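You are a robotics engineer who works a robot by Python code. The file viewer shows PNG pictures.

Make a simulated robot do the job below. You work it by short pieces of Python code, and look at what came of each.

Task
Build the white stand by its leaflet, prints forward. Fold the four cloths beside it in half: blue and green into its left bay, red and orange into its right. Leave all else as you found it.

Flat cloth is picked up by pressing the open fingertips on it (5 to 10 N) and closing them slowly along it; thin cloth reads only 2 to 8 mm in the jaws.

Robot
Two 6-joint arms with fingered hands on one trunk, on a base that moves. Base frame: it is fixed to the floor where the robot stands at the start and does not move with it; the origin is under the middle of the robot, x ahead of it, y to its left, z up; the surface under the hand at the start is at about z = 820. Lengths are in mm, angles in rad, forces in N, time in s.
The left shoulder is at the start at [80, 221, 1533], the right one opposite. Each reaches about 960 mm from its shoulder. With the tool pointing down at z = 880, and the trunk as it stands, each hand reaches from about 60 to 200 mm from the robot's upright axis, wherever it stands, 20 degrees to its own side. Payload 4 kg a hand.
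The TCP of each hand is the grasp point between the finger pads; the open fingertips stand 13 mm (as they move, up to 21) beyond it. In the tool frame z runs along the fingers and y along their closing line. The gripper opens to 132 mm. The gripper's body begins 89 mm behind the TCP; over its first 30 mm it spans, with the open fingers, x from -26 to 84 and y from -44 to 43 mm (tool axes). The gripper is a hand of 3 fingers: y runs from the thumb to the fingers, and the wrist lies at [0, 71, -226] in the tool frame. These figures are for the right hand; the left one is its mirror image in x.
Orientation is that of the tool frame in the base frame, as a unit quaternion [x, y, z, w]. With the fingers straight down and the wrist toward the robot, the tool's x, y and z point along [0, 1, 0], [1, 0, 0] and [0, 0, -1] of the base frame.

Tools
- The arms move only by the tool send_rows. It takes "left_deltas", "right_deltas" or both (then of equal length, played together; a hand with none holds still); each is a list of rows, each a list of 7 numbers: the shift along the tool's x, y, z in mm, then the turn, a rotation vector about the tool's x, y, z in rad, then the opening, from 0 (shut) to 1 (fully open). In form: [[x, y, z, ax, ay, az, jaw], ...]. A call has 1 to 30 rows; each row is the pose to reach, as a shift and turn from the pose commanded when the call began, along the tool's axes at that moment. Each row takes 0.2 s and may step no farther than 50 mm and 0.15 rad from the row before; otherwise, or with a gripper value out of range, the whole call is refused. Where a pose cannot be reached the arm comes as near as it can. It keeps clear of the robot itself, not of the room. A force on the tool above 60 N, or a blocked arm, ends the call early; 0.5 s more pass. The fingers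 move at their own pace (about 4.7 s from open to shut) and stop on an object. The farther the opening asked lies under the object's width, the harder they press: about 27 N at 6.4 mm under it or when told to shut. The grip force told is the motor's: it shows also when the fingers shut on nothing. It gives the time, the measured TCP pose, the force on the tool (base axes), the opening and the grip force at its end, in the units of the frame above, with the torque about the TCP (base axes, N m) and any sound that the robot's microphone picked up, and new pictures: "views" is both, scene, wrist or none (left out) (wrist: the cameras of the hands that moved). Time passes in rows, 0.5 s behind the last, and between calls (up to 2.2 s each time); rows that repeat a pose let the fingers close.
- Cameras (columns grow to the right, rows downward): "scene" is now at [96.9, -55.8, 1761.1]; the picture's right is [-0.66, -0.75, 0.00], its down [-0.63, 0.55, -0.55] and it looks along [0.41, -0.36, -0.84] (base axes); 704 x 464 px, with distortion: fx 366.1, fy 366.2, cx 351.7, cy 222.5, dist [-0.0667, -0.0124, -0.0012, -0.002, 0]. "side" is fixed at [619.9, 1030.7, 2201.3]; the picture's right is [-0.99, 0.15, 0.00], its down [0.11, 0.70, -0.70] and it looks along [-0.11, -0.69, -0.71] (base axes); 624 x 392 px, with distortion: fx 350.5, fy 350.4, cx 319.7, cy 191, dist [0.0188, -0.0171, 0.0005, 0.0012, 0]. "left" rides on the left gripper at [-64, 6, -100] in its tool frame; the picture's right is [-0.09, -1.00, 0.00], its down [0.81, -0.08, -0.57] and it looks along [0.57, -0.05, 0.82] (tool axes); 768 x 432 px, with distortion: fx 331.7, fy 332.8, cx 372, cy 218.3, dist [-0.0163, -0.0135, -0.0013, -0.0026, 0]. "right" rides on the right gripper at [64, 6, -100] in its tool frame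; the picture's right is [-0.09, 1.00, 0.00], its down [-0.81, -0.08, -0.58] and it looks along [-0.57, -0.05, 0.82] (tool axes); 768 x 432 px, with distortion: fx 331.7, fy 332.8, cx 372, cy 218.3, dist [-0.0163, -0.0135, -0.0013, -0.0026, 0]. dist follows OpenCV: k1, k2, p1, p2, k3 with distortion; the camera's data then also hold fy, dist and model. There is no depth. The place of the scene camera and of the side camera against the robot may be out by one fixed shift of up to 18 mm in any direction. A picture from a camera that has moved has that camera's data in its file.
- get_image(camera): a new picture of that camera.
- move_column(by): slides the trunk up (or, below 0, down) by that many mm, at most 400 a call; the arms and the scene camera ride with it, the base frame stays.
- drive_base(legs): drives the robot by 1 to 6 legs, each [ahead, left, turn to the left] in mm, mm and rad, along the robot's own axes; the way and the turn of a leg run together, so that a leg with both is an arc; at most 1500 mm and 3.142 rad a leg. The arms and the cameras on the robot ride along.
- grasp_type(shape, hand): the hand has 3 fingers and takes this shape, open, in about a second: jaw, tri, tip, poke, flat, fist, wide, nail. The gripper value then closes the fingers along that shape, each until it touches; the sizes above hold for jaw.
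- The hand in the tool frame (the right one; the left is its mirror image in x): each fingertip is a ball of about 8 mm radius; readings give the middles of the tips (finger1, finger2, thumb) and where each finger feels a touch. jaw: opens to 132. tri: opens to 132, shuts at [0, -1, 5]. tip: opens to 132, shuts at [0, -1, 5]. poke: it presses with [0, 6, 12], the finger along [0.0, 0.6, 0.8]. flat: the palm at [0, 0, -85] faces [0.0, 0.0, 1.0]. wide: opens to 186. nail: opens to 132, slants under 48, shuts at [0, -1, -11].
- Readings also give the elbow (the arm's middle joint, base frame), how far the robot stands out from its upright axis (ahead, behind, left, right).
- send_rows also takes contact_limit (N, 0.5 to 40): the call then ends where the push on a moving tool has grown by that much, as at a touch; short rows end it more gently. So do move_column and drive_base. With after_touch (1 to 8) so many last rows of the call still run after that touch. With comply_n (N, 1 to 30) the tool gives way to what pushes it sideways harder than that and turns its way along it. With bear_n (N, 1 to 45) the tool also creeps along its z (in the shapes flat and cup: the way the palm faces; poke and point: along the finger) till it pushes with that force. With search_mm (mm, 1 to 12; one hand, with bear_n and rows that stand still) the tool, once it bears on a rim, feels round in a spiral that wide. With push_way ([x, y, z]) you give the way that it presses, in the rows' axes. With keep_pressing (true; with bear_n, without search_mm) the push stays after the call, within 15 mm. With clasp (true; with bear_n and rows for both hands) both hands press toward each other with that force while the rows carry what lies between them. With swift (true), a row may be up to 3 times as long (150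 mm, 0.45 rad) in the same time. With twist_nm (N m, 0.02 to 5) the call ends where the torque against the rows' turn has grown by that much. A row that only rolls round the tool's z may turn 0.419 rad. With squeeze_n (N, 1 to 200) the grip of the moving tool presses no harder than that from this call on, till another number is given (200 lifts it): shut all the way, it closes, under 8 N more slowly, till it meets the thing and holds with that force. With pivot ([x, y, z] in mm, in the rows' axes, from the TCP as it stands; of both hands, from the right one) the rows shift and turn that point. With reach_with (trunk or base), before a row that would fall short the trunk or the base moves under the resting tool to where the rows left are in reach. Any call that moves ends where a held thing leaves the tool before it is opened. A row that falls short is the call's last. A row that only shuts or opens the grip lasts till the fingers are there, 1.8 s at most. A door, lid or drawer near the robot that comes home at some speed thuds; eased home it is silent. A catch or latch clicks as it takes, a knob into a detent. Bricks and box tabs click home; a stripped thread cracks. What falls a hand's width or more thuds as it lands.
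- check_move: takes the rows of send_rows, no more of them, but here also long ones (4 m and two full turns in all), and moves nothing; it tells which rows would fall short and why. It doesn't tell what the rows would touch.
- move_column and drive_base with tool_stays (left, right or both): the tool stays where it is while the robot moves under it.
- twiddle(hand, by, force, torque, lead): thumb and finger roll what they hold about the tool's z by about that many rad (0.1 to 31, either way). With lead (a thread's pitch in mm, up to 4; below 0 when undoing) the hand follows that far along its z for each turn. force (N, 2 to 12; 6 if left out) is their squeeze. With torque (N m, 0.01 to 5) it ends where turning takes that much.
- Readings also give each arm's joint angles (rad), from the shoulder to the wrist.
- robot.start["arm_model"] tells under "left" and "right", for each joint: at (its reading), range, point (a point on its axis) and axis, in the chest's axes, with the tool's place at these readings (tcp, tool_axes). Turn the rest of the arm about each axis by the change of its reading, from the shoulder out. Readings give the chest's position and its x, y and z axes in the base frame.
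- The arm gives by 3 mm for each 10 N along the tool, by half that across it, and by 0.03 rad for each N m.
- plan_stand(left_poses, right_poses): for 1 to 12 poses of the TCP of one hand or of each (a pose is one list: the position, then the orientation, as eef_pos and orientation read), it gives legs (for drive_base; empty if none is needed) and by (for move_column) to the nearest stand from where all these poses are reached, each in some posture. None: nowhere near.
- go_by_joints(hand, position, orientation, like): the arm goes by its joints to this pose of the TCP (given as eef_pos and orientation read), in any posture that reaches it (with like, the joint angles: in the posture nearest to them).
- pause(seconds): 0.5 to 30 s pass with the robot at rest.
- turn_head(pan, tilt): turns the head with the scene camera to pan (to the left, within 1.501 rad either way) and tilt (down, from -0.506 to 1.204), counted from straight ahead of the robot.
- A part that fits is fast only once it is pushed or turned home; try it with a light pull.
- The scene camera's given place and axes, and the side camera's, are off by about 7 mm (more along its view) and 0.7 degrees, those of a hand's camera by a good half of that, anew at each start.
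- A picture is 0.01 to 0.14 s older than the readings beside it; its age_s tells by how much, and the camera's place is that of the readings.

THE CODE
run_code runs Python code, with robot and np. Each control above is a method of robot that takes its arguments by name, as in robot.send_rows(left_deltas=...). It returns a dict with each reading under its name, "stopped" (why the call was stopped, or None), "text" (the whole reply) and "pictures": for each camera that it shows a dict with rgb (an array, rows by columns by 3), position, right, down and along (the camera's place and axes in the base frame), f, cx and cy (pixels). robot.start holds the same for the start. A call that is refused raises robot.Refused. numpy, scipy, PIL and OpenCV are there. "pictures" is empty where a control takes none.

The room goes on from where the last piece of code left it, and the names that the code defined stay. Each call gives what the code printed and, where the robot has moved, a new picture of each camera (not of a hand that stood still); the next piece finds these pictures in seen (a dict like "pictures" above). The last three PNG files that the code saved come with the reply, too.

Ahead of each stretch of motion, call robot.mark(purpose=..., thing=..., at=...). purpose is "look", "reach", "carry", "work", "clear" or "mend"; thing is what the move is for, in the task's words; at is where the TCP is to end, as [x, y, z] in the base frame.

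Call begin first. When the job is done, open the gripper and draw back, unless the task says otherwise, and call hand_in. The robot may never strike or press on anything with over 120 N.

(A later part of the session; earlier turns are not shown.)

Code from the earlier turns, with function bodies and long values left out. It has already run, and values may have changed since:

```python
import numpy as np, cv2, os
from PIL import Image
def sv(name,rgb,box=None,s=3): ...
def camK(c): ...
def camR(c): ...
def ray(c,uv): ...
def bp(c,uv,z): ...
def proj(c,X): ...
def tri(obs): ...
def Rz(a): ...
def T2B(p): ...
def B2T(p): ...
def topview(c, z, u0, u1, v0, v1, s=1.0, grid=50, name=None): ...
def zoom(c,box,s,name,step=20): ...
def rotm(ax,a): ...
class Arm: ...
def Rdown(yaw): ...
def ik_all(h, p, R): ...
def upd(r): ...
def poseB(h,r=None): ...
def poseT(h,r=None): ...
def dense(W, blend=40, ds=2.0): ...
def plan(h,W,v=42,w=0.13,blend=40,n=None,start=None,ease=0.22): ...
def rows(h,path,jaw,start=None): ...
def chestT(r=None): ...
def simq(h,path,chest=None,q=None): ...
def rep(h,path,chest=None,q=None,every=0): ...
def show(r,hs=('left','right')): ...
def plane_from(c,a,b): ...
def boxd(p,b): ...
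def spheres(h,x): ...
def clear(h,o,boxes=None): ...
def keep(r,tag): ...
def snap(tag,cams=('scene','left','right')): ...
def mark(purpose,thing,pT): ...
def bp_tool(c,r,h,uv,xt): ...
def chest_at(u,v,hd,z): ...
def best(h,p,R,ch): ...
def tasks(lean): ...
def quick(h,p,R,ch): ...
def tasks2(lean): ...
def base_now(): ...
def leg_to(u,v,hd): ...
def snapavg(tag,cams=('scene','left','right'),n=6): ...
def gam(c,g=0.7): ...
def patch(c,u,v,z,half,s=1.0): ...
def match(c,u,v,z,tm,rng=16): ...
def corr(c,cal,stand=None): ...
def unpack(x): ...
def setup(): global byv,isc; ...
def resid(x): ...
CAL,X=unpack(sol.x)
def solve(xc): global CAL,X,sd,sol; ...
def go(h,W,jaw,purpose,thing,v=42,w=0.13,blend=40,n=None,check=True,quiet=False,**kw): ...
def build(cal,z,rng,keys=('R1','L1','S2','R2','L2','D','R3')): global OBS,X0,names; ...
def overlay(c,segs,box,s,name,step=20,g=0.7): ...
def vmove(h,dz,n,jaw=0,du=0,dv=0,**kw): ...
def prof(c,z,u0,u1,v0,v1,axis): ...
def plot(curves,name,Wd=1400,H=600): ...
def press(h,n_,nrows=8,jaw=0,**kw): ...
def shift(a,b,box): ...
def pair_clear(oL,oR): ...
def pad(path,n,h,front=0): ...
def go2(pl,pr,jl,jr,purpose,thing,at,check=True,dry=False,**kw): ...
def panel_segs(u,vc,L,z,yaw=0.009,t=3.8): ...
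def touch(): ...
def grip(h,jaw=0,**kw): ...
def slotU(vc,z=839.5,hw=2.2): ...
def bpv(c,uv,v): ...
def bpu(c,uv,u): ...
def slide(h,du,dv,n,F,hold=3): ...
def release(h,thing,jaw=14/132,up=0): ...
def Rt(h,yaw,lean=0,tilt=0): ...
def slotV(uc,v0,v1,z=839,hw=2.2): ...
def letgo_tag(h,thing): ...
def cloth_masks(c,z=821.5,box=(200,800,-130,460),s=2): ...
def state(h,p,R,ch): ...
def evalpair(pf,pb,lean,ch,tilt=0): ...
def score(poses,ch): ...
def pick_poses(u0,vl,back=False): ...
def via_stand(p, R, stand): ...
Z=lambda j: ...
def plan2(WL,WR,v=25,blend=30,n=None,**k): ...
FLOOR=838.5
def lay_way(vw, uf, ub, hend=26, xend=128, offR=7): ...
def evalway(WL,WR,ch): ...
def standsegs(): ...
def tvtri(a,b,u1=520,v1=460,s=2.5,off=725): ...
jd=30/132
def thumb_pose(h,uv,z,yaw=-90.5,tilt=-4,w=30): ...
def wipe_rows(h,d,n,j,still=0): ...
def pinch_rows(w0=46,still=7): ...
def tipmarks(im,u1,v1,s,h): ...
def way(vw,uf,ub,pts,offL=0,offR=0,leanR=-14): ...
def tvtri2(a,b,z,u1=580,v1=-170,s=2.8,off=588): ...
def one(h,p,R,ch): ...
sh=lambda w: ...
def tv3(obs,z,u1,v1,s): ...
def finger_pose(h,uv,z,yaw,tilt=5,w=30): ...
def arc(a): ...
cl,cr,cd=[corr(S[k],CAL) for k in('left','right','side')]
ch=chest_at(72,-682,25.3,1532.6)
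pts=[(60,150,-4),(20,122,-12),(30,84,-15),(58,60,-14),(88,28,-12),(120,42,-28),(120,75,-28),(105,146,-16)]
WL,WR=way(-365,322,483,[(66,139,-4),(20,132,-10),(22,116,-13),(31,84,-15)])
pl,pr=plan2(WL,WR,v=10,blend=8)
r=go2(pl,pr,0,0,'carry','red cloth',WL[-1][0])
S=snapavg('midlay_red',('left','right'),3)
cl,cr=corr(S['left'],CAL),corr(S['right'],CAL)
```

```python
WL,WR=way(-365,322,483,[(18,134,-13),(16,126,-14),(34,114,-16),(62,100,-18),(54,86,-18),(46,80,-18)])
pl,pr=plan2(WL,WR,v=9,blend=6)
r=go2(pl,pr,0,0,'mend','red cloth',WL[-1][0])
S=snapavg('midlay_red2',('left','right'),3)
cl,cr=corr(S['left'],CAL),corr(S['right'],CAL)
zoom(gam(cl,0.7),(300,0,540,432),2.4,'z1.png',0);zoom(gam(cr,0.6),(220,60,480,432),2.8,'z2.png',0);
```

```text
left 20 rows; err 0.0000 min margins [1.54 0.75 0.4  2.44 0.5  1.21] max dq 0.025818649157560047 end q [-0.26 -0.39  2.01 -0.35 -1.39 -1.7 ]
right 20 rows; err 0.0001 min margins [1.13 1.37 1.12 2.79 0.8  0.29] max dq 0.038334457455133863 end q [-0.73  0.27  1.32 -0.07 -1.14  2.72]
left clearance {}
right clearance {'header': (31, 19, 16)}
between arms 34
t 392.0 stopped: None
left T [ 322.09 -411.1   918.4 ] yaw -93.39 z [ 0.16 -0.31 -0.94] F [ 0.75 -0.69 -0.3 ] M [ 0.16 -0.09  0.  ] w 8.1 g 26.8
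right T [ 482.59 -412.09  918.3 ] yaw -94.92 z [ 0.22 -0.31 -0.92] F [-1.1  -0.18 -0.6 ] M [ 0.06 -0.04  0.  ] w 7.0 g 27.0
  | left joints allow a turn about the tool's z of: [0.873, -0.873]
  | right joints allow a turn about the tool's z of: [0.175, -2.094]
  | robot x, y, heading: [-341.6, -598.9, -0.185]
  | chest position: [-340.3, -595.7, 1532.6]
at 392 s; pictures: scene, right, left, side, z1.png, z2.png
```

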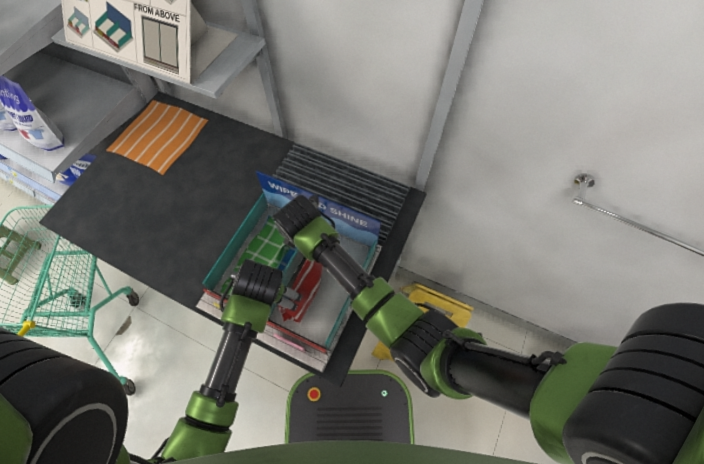

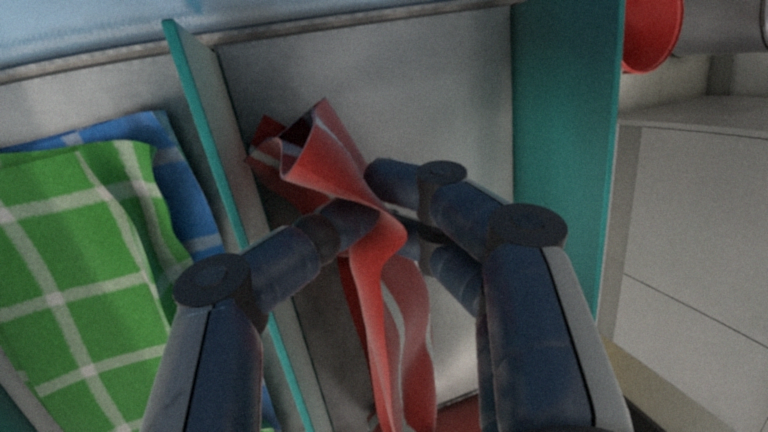

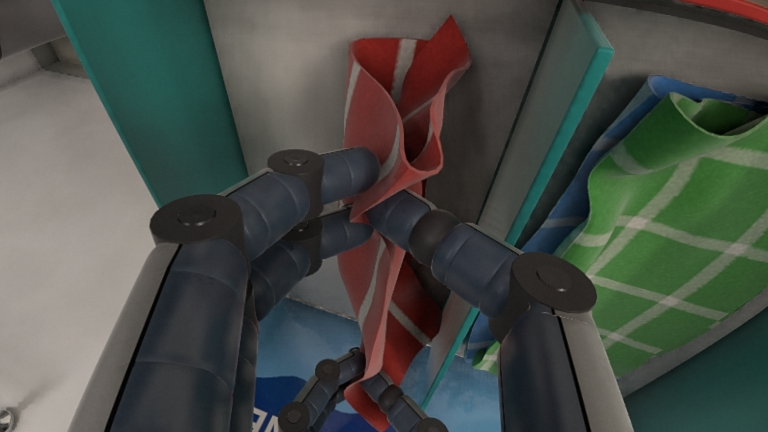

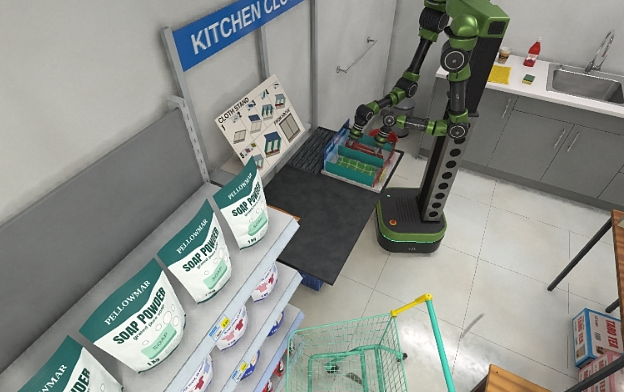

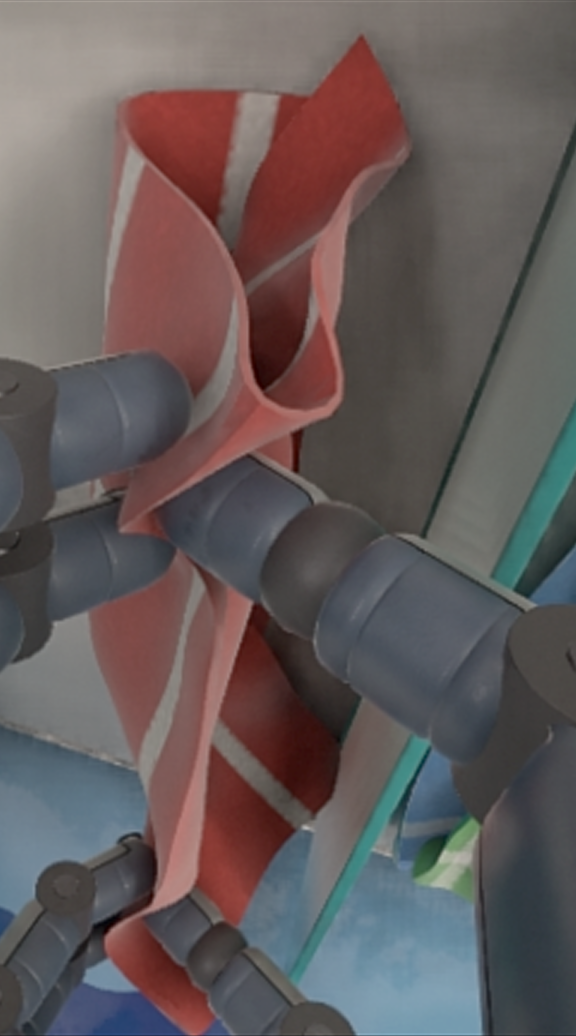

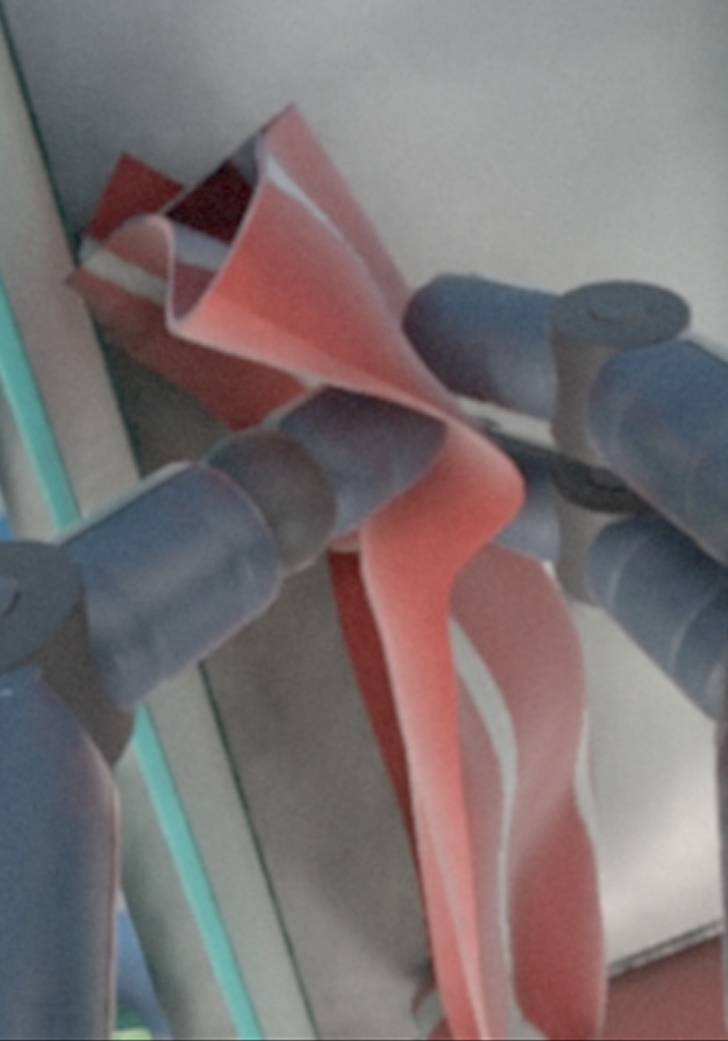

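```python
def xof(c,uv,z=FLOOR+1.5):
    P=B2T(bp(c,uv,z))[0];return (round(P[0]),round(-365-0.0085*(P[0]-400)-P[1]))
print('T front corner',xof(cl,(450.5,15),FLOOR+3),'B edge L',xof(cl,(425,187)),xof(cl,(424,196)),'B stripe front',xof(cl,(408,39)),'B front edge',xof(cl,(426,40)))
print('R: B corner',xof(cr,(264.5,114.5)),'B edge',xof(cr,(337.5,258)),xof(cr,(365,350)),'T corner',xof(cr,(244,160),FLOOR+5))
print('T corner tri',B2T(tri([(cl,(441,318)),(cr,(244,160))])[0]).round(),tri([(cl,(441,318)),(cr,(244,160))])[1])
a=topview(cl,FLOOR+2,240,580,-540,-340,2.6,50);b=topview(cr,FLOOR+2,240,580,-540,-340,2.6,50)
Image.fromarray(gam(dict(rgb=np.hstack([a,b])),0.7)['rgb'] if isinstance(gam(dict(rgb=a),0.7),dict) else gam(dict(rgb=np.hstack([a,b])),0.7)).save('tv.png')
```

```text
T front corner (279, 41) B edge L (372, 37) (379, 37) B stripe front (292, 58) B front edge (291, 50)
R: B corner (520, 15) B edge (427, 35) (348, 39) T corner (500, -2)
T corner tri [ 500. -365.  846.] [0.7794324102857277, 0.7794324102859247]
at 392 s; pictures: tv.png
```

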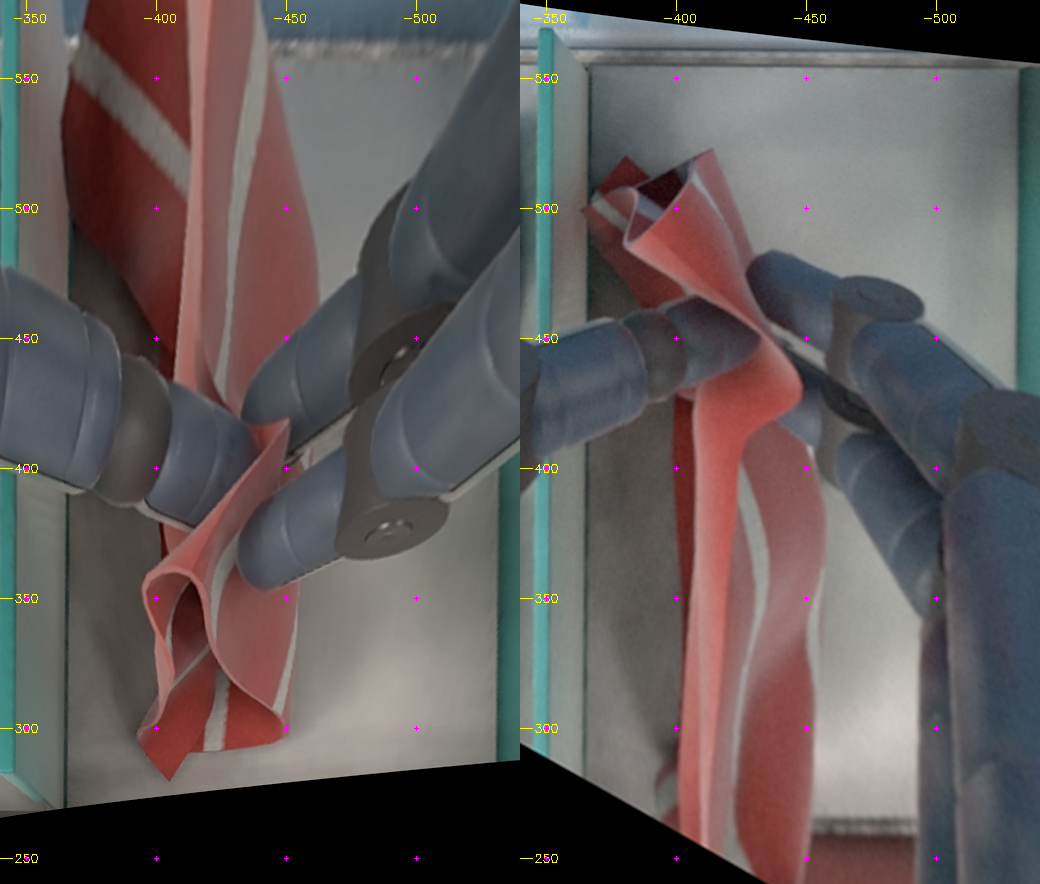

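```python
WL,WR=way(-365,322,483,[(50,104,-17),(54,99,-17),(66,88,-17),(82,72,-17)])
pl,pr=plan2(WL,WR,v=7,blend=3)
r=go2(pl,pr,0,0,'mend','red cloth',WL[-1][0])
S=snapavg('midlay_red3',('left','right'),3)
cl,cr=corr(S['left'],CAL),corr(S['right'],CAL)
a=topview(gam(cl,0.7),FLOOR+2,240,580,-540,-340,2.6,50);b=topview(gam(cr,0.7),FLOOR+2,240,580,-540,-340,2.6,50)
Image.fromarray(np.hstack([a,b])).save('tv.png')
```

```text
left 13 rows; err 0.0001 min margins [1.43 0.75 0.48 2.46 0.55 1.3 ] max dq 0.025435305269461805 end q [-0.43 -0.4   2.   -0.4  -1.43 -1.53]
right 13 rows; err 0.0001 min margins [1.14 1.31 1.13 2.8  0.81 0.29] max dq 0.028775588123167273 end q [-0.69  0.16  1.43 -0.04 -1.13  2.67]
left clearance {}
right clearance {'header': (26, 12, 16)}
between arms 35
t 395.0 stopped: None
left T [ 322.18 -446.13  910.6 ] yaw -93.36 z [ 0.16 -0.3  -0.94] F [ 0.68 -0.25  0.1 ] M [ 0.12 -0.07 -0.02] w 8.1 g 27.3
right T [ 482.83 -448.    910.9 ] yaw -94.96 z [ 0.23 -0.3  -0.93] F [-1.26  0.2  -0.4 ] M [-0.04  0.01 -0.02] w 7.0 g 27.0
  | left joints allow a turn about the tool's z of: [1.047, -0.873]
  | right joints allow a turn about the tool's z of: [0.175, -1.92]
  | robot x, y, heading: [-341.6, -598.9, -0.185]
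  | chest position: [-340.6, -595.8, 1532.6]
at 395 s; pictures: scene, right, left, side, tv.png
```

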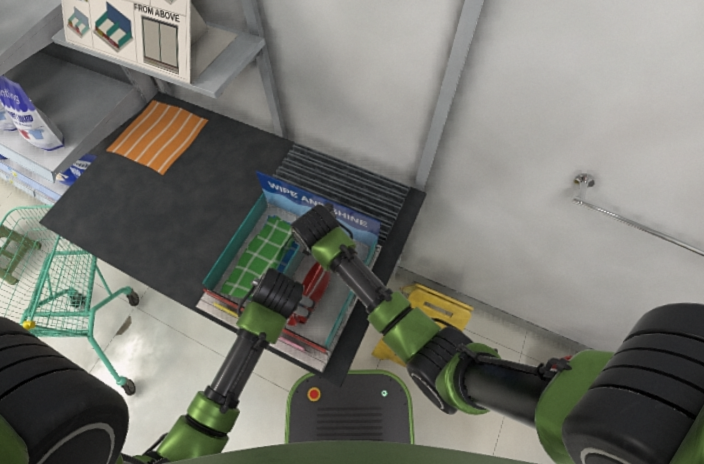

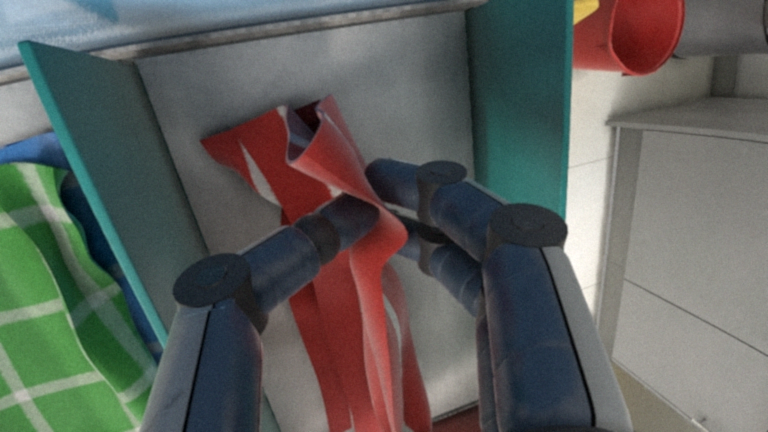

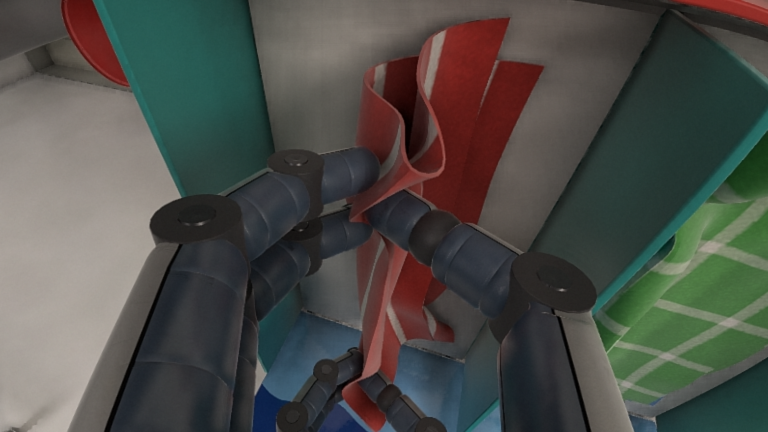

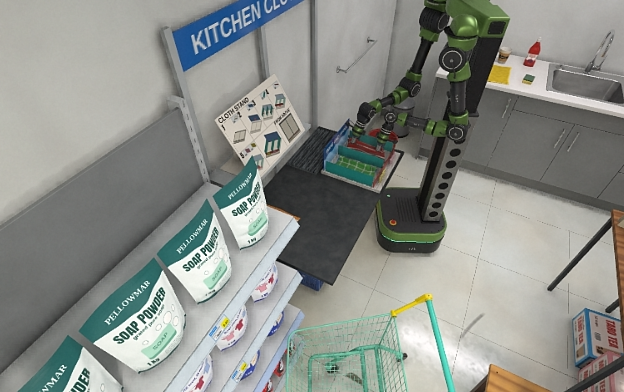

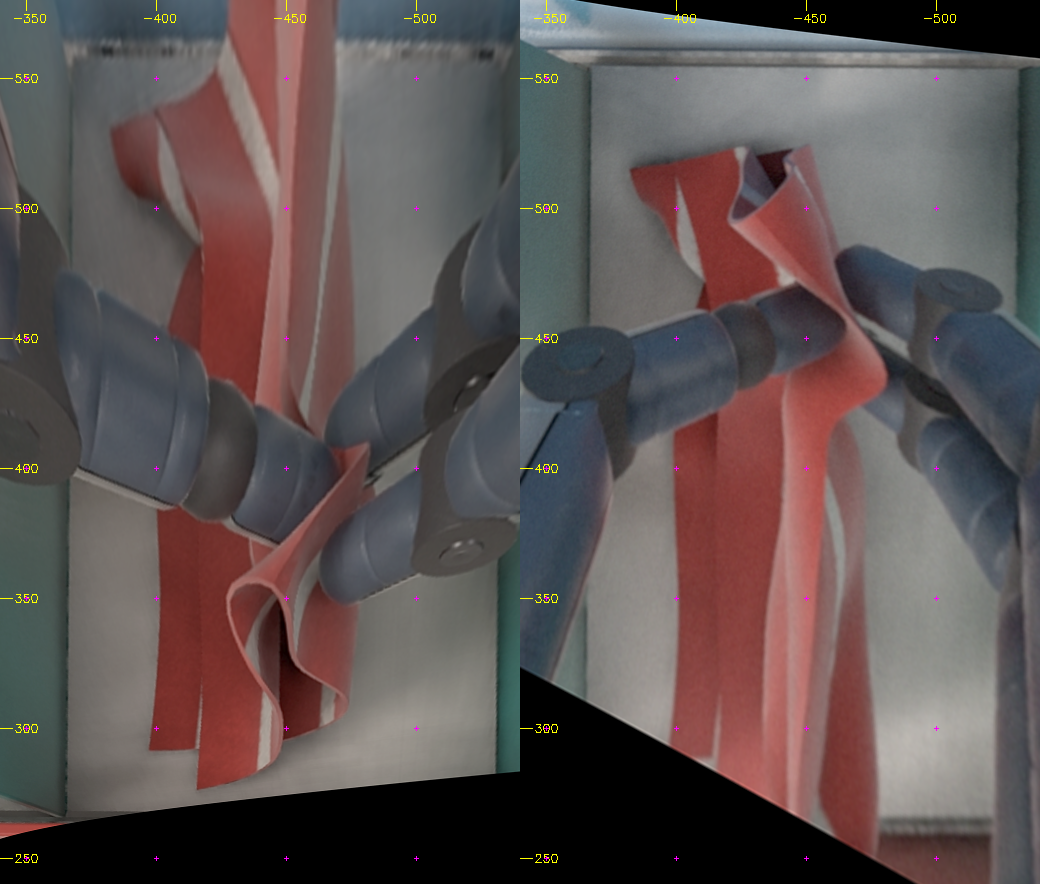

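```python
S=snapavg('midlay_red3b',('left','right','scene'),8)
cl,cr,cs=[corr(S[k],CAL) for k in('left','right','scene')]
zoom(gam(cr,0.6),(185,85,345,245),6.5,'z1.png',0);zoom(gam(cl,0.55),(370,240,480,370),8,'z2.png',0);
```

```text
at 395 s; pictures: z1.png, z2.png
```

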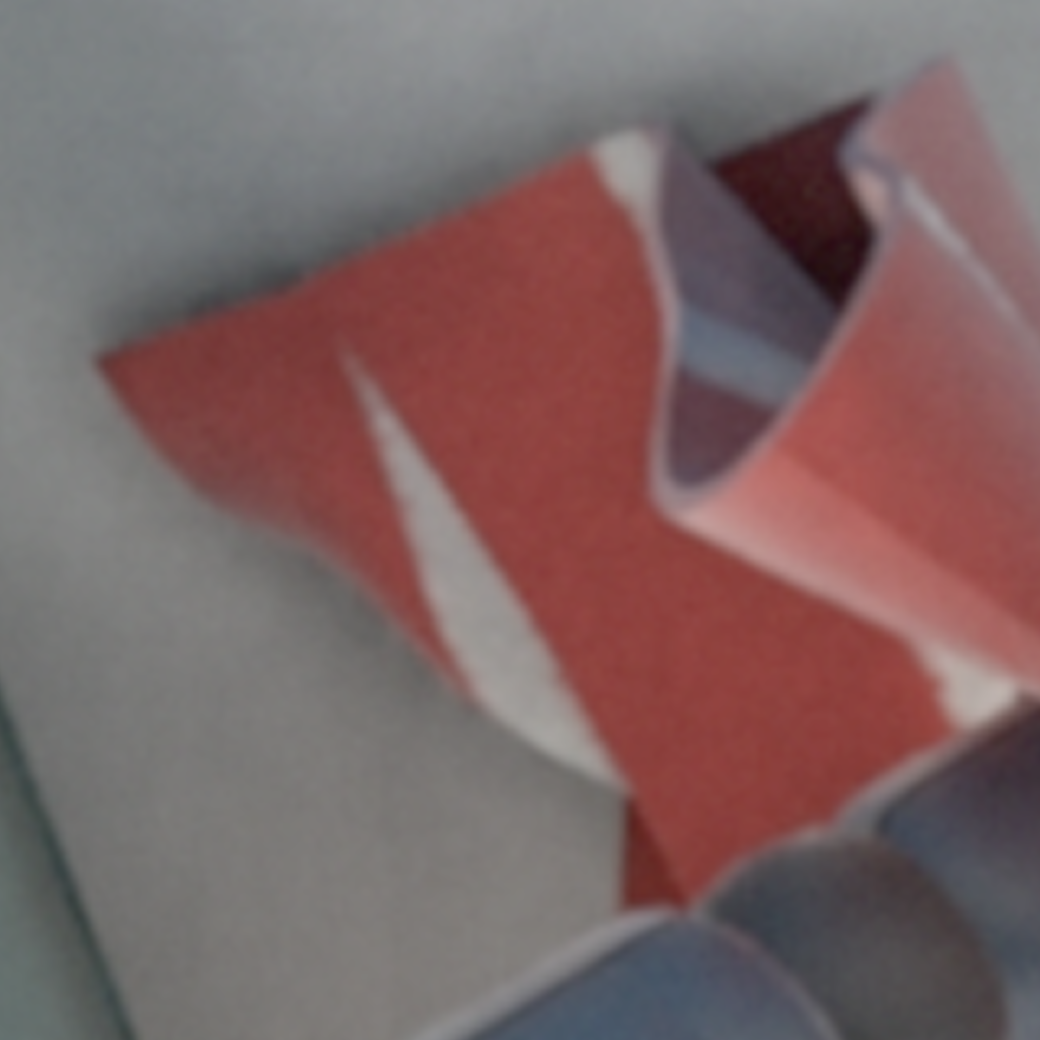

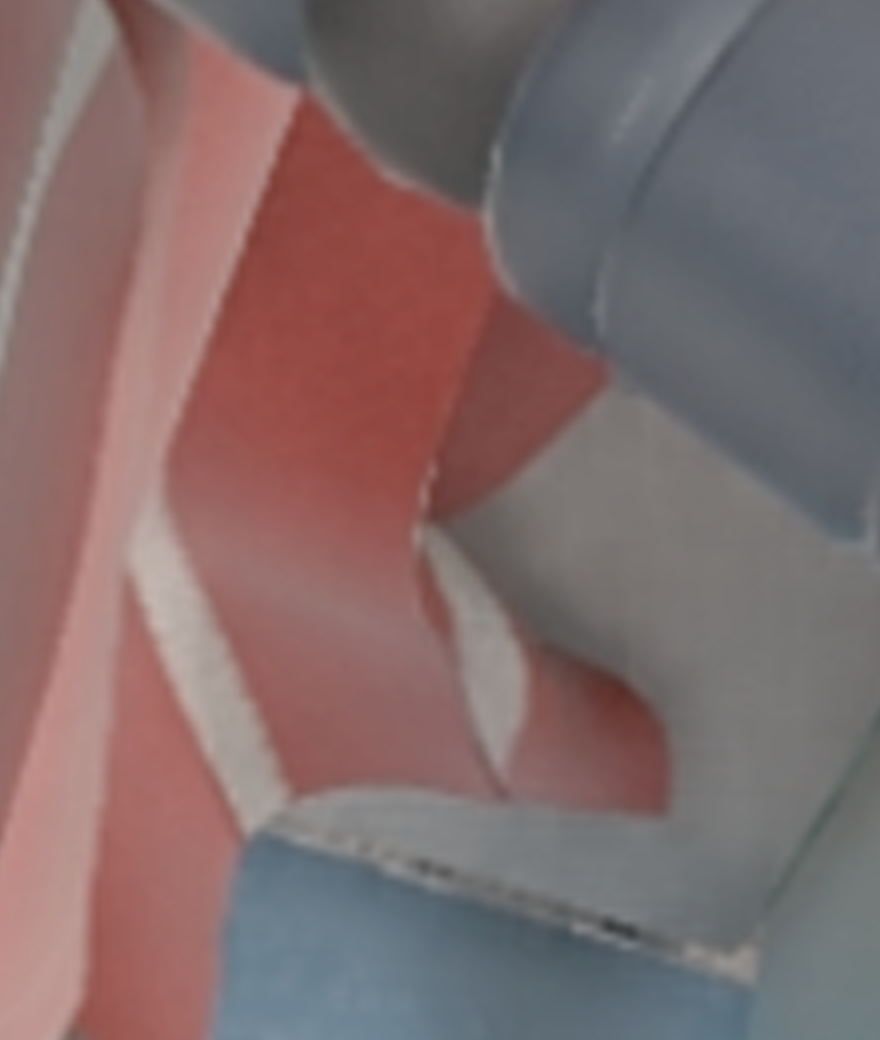

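```python
WL,WR=way(-365,322,483,[(106,52,-20),(120,31,-23)])
pl,pr=plan2(WL,WR,v=8,blend=10)
r=go2(pl,pr,0,0,'carry','red cloth',WL[-1][0],contact_limit=6)
```

```text
left 10 rows; err 0.0000 min margins [1.38 0.75 0.57 2.46 0.58 1.48] max dq 0.02066926865983376 end q [-0.49 -0.38  1.86 -0.31 -1.33 -1.45]
right 10 rows; err 0.0001 min margins [1.18 1.29 1.14 2.77 0.87 0.31] max dq 0.021039118530529866 end q [-0.68  0.15  1.33 -0.09 -1.11  2.69]
left clearance {}
right clearance {'header': (16, 9, 16)}
between arms 35
t 397.9 stopped: None
left T [ 321.66 -483.7   869.2 ] yaw -94.96 z [ 0.16 -0.39 -0.91] F [ 1.22  0.02 -0.1 ] M [ 0.1  -0.1  -0.02] w 8.1 g 26.8
right T [ 483.36 -485.31  869.5 ] yaw -96.18 z [ 0.23 -0.39 -0.89] F [-2.07  0.47 -0.6 ] M [-0.1  -0.08 -0.03] w 7.0 g 26.8
  | left joints allow a turn about the tool's z of: [1.047, -1.222]
  | right joints allow a turn about the tool's z of: [0.175, -2.269]
  | robot x, y, heading: [-341.6, -598.9, -0.185]
  | chest position: [-340.8, -596.0, 1532.6]
at 398 s; pictures: scene, right, left, side
```

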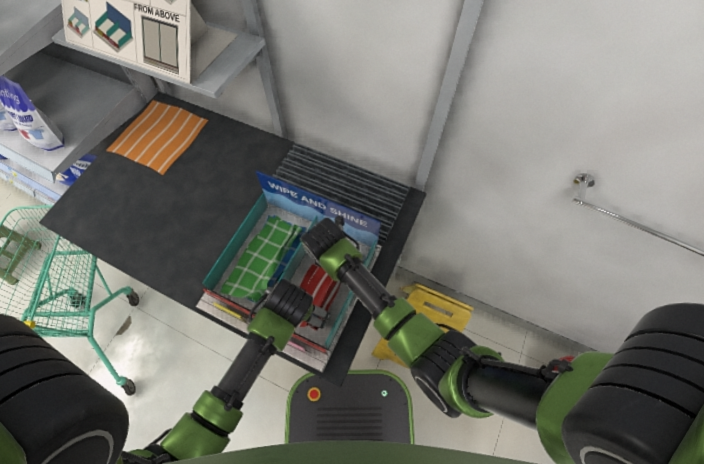

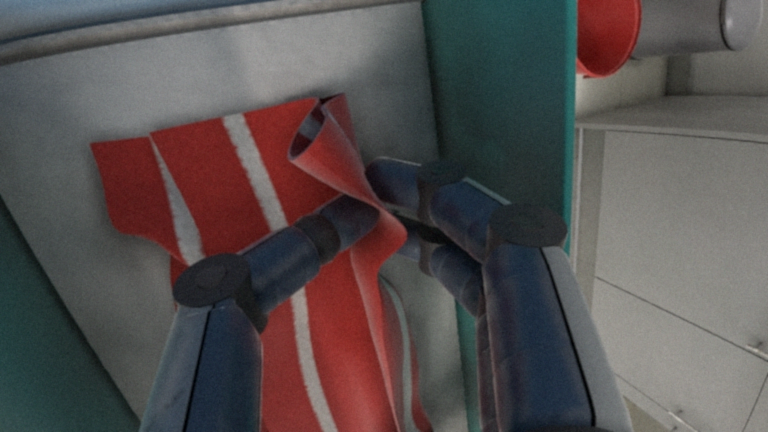

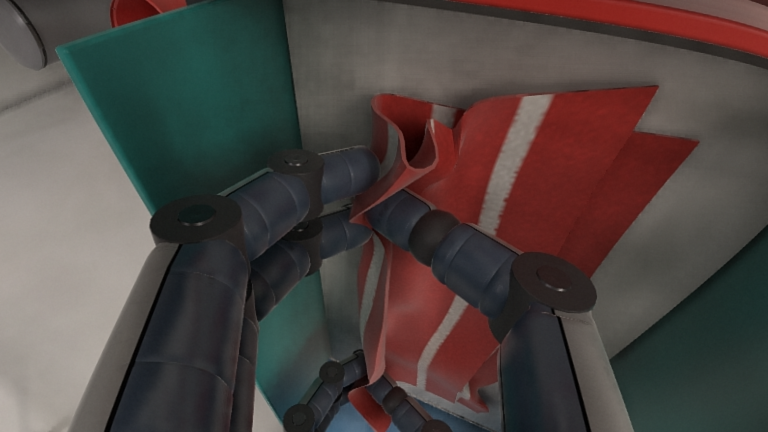

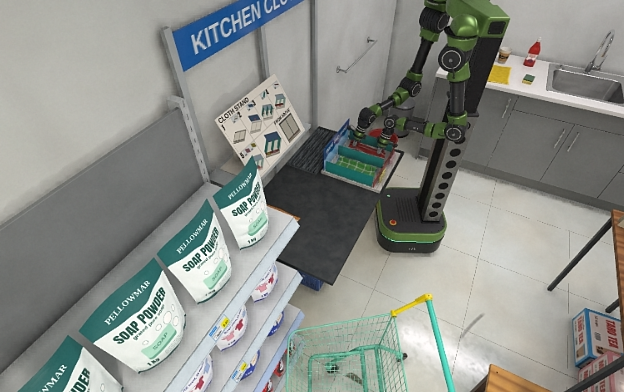

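```python
j=22/132
mark('clear','red cloth',(322,-470,985))
r=upd(robot.send_rows(left_deltas=[Z(j)],right_deltas=[Z(j)]));show(r)
WL,WR=way(-365,322,483,[(134,37,-32),(135,75,-32)])
WL.append(((322,-475,985),Rt('left',-90.5,8,-16)));WR.append(((483,-475,985),Rt('right',-90.5,-12,-16)))
pl,pr=plan2(WL,WR,v=12,blend=8)
r=go2(pl,pr,j,j,'clear','red cloth',WL[-1][0])
S=snapavg('laid_red',('left','right'),4)
cl,cr=corr(S['left'],CAL),corr(S['right'],CAL)
a=topview(gam(cl,0.8),FLOOR+3,240,580,-552,-342,2.8,50);b=topview(gam(cr,0.8),FLOOR+3,240,580,-552,-342,2.8,50)
Image.fromarray(np.hstack([a,b])).save('tv.png')
```

```text
t 399.2 stopped: None
left T [ 321.73 -484.15  869.6 ] yaw -94.78 z [ 0.15 -0.39 -0.91] F [ 0.04 -0.22 -0.1 ] M [ 0.13  0.01 -0.03] w 23.5 g 0.0
right T [ 483.68 -485.08  869.4 ] yaw -96.18 z [ 0.23 -0.39 -0.89] F [-0.63  0.53 -0.6 ] M [-0.11 -0.14 -0.04] w 22.7 g 0.1
  | left joints allow a turn about the tool's z of: [1.047, -1.222]
  | right joints allow a turn about the tool's z of: [0.175, -2.269]
  | robot x, y, heading: [-341.6, -598.9, -0.185]
  | chest position: [-340.7, -595.9, 1532.6]
left 14 rows; err 0.0001 min margins [1.3  0.76 0.37 2.42 0.28 1.4 ] max dq 0.05847830476158422 end q [-0.57 -0.37  2.19 -0.44 -1.73 -1.51]
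right 14 rows; err 0.0001 min margins [1.17 1.26 0.84 2.69 0.64 0.27] max dq 0.07310331590183616 end q [-0.64  0.1   1.73  0.02 -1.37  2.62]
left clearance {}
right clearance {'header': (14, 4, 16)}
between arms 35
t 402.5 stopped: None
left T [ 321.65 -475.18  984.7 ] yaw -92.90 z [ 0.14 -0.28 -0.95] F [-0.57 -0.41 -0.3 ] M [ 0.12 -0.08 -0.02] w 23.8 g 0.0
right T [ 483.69 -475.05  985.2 ] yaw -93.90 z [ 0.2  -0.28 -0.94] F [-0.36 -0.01 -0.9 ] M [ 0.01 -0.09 -0.03] w 22.7 g 0.1
  | left joints allow a turn about the tool's z of: [1.222, -0.349]
  | right joints allow a turn about the tool's z of: [0.349, -1.222]
  | robot x, y, heading: [-341.6, -598.9, -0.185]
  | chest position: [-340.7, -596.0, 1532.6]
at 403 s; pictures: scene, right, left, side, tv.png
```

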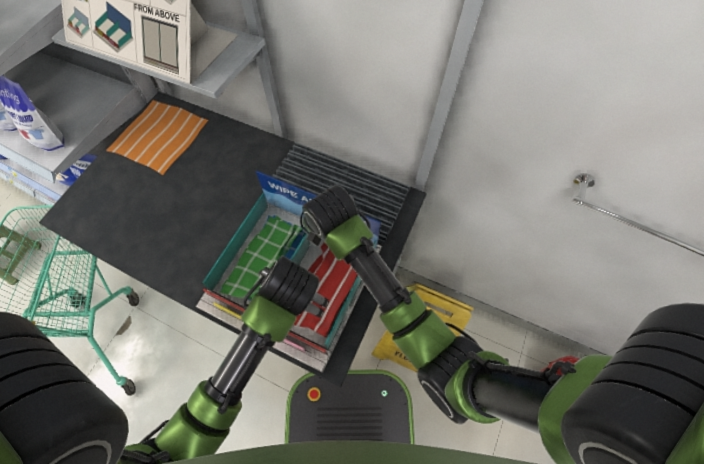

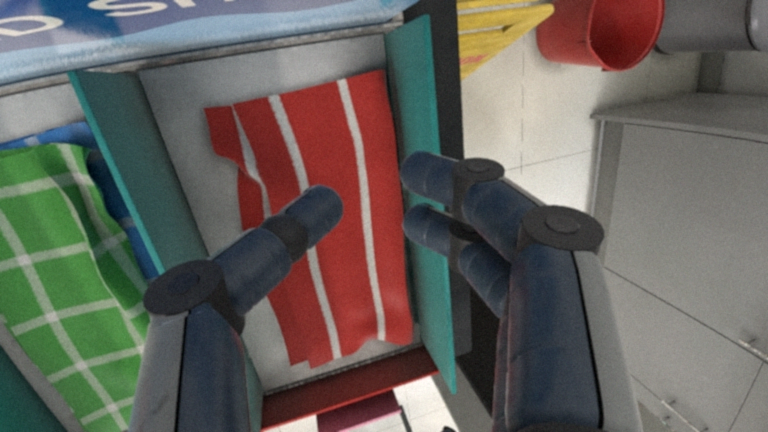

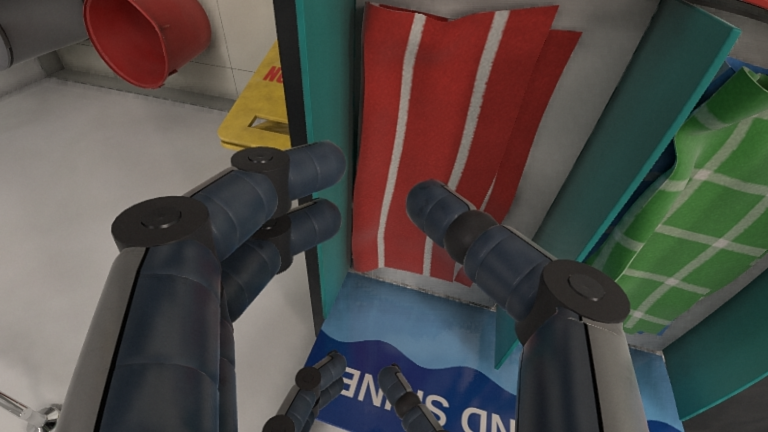

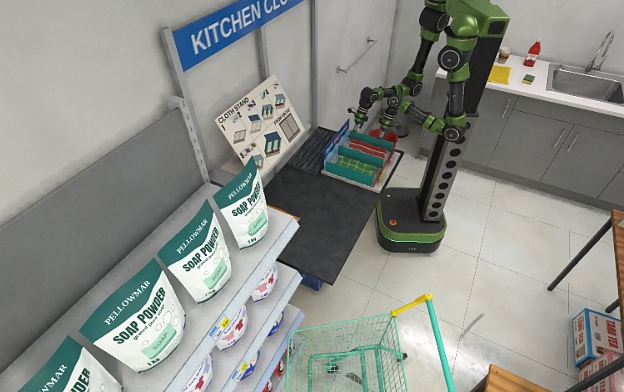

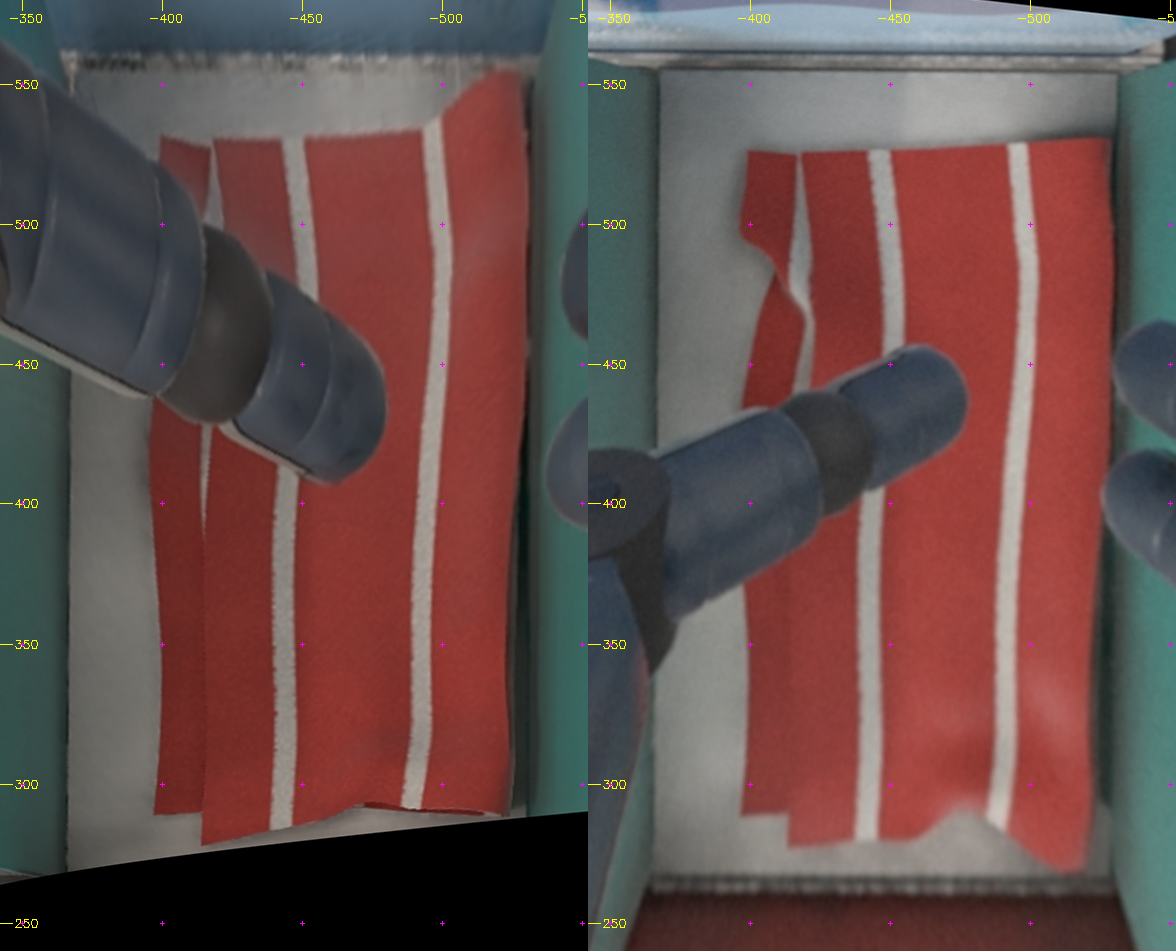

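```python
for u,v in[(95,-40),(95,-70),(95,-20)]:
    ch=chest_at(u,v,25,1532.6)
    A=[thumb_pose('left',(552,385),822,tilt=-5),thumb_pose('left',(337,330),822,tilt=-5)]
    B=[thumb_pose('right',(552,222),822,tilt=-5),thumb_pose('right',(337,167),822,tilt=-5)]
    print(u,v,'start',evalway(A[:1],B[:1],ch).round(2),'end',evalway(A[1:],B[1:],ch).round(2))
    print('  pinch',evalway([((348,248,833),Rt('left',-90,0,0))],[((519,246,833),Rt('right',-90,0,0))],ch).round(2),'lift',evalway([((322,225,1028),Rt('left',-90.5,8,0))],[((484,225,1028),Rt('right',-90.5,-10,0))],ch).round(2))
```

```text
95 -40 start [  0.5    0.67  40.75  58.04 140.74] end [  0.71   0.19  40.75 122.64  82.98]
  pinch [  0.54   0.62  53.72  82.33 100.25] lift [  0.18   0.38  44.29  53.56 109.35]
95 -70 start [  0.45   0.55  40.75  58.04 144.11] end [  0.77   0.16  40.74 122.64  80.82]
  pinch [ 0.61  0.48 57.32 82.33 94.53] lift [  0.24   0.36  44.3   53.56 102.4 ]
95 -20 start [  0.52   0.74  40.75  58.02 138.65] end [  0.67   0.21  40.75 122.64  86.33]
  pinch [  0.5    0.7   51.3   82.33 104.01] lift [  0.12   0.41  44.29  53.56 111.96]
at 403 s; pictures: none, as the robot has not moved
```

```python
mark('reach','orange cloth',(420,155,985))
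r=upd(robot.drive_base(legs=[leg_to(93,-55,25)]));show(r);print(base_now())
pl_,RL=thumb_pose('left',(550,385),826,yaw=-90,tilt=-5);pr_,RR=thumb_pose('right',(550,222),826,yaw=-86,tilt=-5)
WL=[((400,290,915),Rt('left',-90,3,-8)),(pl_+[-18,-6,18],RL),(pl_,RL)]
WR=[((500,175,900),Rt('right',-87,-4,-8)),(pr_+[-12,-3,16],RR),(pr_,RR)]
pl,pr=plan2(WL,WR,v=28,blend=25)
go2(pl,pr,jd,jd,'reach','orange cloth',pl_,dry=True)
```

```text
t 406.2 stopped: None
left T [340.65 151.56 985.1 ] yaw -93.24 z [ 0.13 -0.28 -0.95] F [-0.39 -0.65 -0.3 ] M [ 0.18 -0.06 -0.02] w 23.8 g 0.1
right T [502.78 150.88 985.4 ] yaw -94.15 z [ 0.19 -0.28 -0.94] F [-0.48  0.15 -1.2 ] M [-0.02 -0.11 -0.02] w 22.7 g 0.1
  | robot x, y, heading: [43.2, -99.0, -0.188]
  | chest position: [42.7, -99.4, 1532.6]
(np.float64(93.1228456643583), np.float64(-54.73002480697506), 0.44)
left 16 rows; err 0.0000 min margins [1.31 0.78 0.38 2.22 0.29 1.22] max dq 0.14935019610663525 end q [-0.17  0.4   0.89 -0.64 -1.19 -1.63]
right 16 rows; err 0.0001 min margins [1.23 1.25 0.84 2.35 0.64 0.38] max dq 0.07739876530405909 end q [-0.45  0.31  1.02  0.51 -0.93  2.17]
left clearance {'leafshelf': (52, 13, 12), 'leaf1': (97, 13, 12), 'goods': (66, 15, 15)}
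right clearance {'leafshelf': (45, 11, 12), 'leaf1': (91, 11, 12)}
between arms 24
at 406 s; pictures: scene, right, left, side
```

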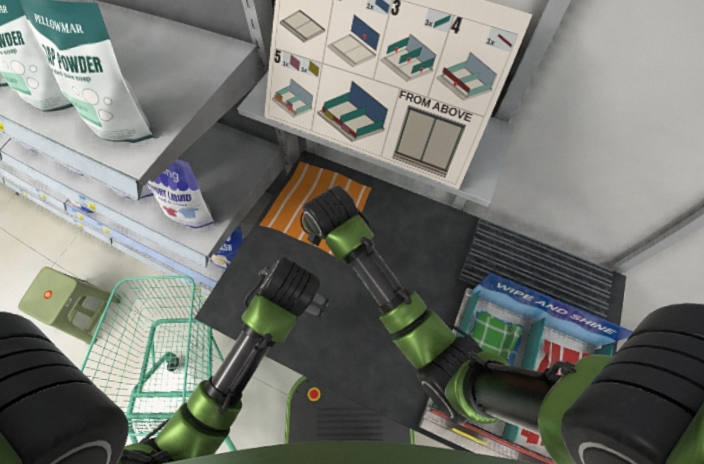

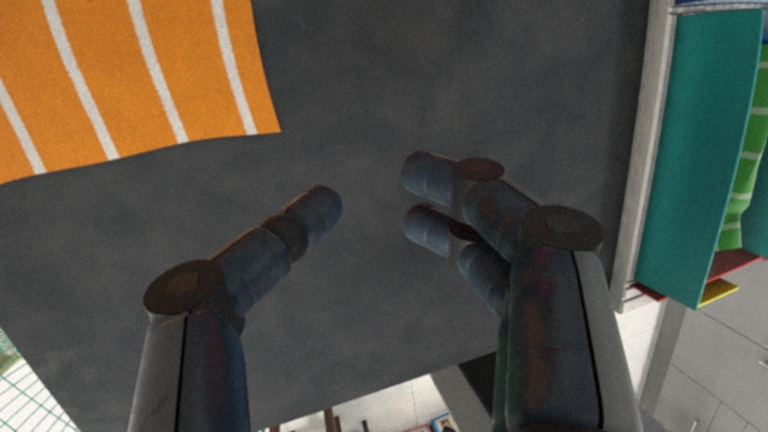

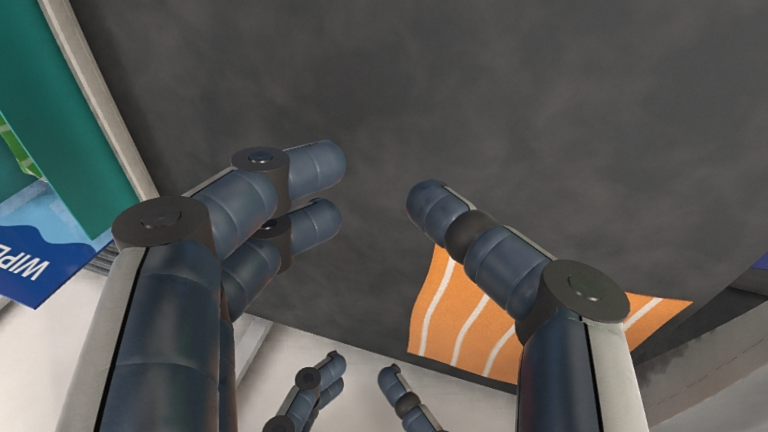

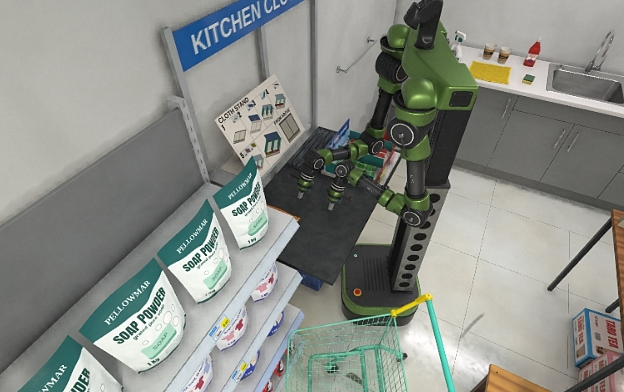

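```python
WL=[((375,300,925),Rt('left',-90,3,-8)),(pl_+[-20,-4,16],RL),(pl_,RL)]
WR=[((498,160,895),Rt('right',-87,-4,-8)),(pr_+[-14,-4,12],RR),(pr_,RR)]
pl,pr=plan2(WL,WR,v=28,blend=25)
oL,oR=rep('left',pl),rep('right',pr);pcs=[round(pair_clear([a],[b])) for a,b in zip(oL,oR)];print(pcs)
assert min(pcs)>28
r=go2(pl,pr,jd,jd,'reach','orange cloth',pl_)
```

```text
left 17 rows; err 0.0000 min margins [1.31 0.78 0.37 2.22 0.29 1.17] max dq 0.1468537368327052 end q [-0.17  0.4   0.89 -0.64 -1.19 -1.63]
right 17 rows; err 0.0001 min margins [1.23 1.23 0.84 2.35 0.64 0.38] max dq 0.07761484932209162 end q [-0.45  0.31  1.02  0.51 -0.93  2.17]
[37, 35, 34, 35, 40, 49, 60, 69, 65, 58, 51, 46, 43, 42, 42, 41, 41]
left 17 rows; err 0.0000 min margins [1.31 0.78 0.37 2.22 0.29 1.17] max dq 0.1468537368327052 end q [-0.17  0.4   0.89 -0.64 -1.19 -1.63]
right 17 rows; err 0.0001 min margins [1.23 1.23 0.84 2.35 0.64 0.38] max dq 0.07761484932209162 end q [-0.45  0.31  1.02  0.51 -0.93  2.17]
left clearance {'leafshelf': (53, 14, 12), 'leaf1': (99, 14, 12), 'goods': (66, 16, 15)}
right clearance {'leafshelf': (50, 12, 12), 'leaf1': (95, 13, 12)}
between arms 34
t 410.1 stopped: None
left T [549.74 363.3  839.3 ] yaw -90.07 z [ 0.   -0.09 -1.  ] F [-0.5   0.01  0.1 ] M [ 0.03 -0.09 -0.01] w 31.1 g 0.1
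right T [551.95 199.93 839.2 ] yaw -85.85 z [ 0.01 -0.09 -1.  ] F [ 0.42 -0.07 -0.1 ] M [ 0.03  0.07 -0.02] w 30.0 g 0.1
  | left joints allow a turn about the tool's z of: [1.047, -0.698]
  | right joints allow a turn about the tool's z of: [0.524, -1.047]
  | robot x, y, heading: [43.3, -98.9, -0.188]
  | chest position: [46.1, -98.2, 1532.6]
at 410 s; pictures: scene, right, left, side
```

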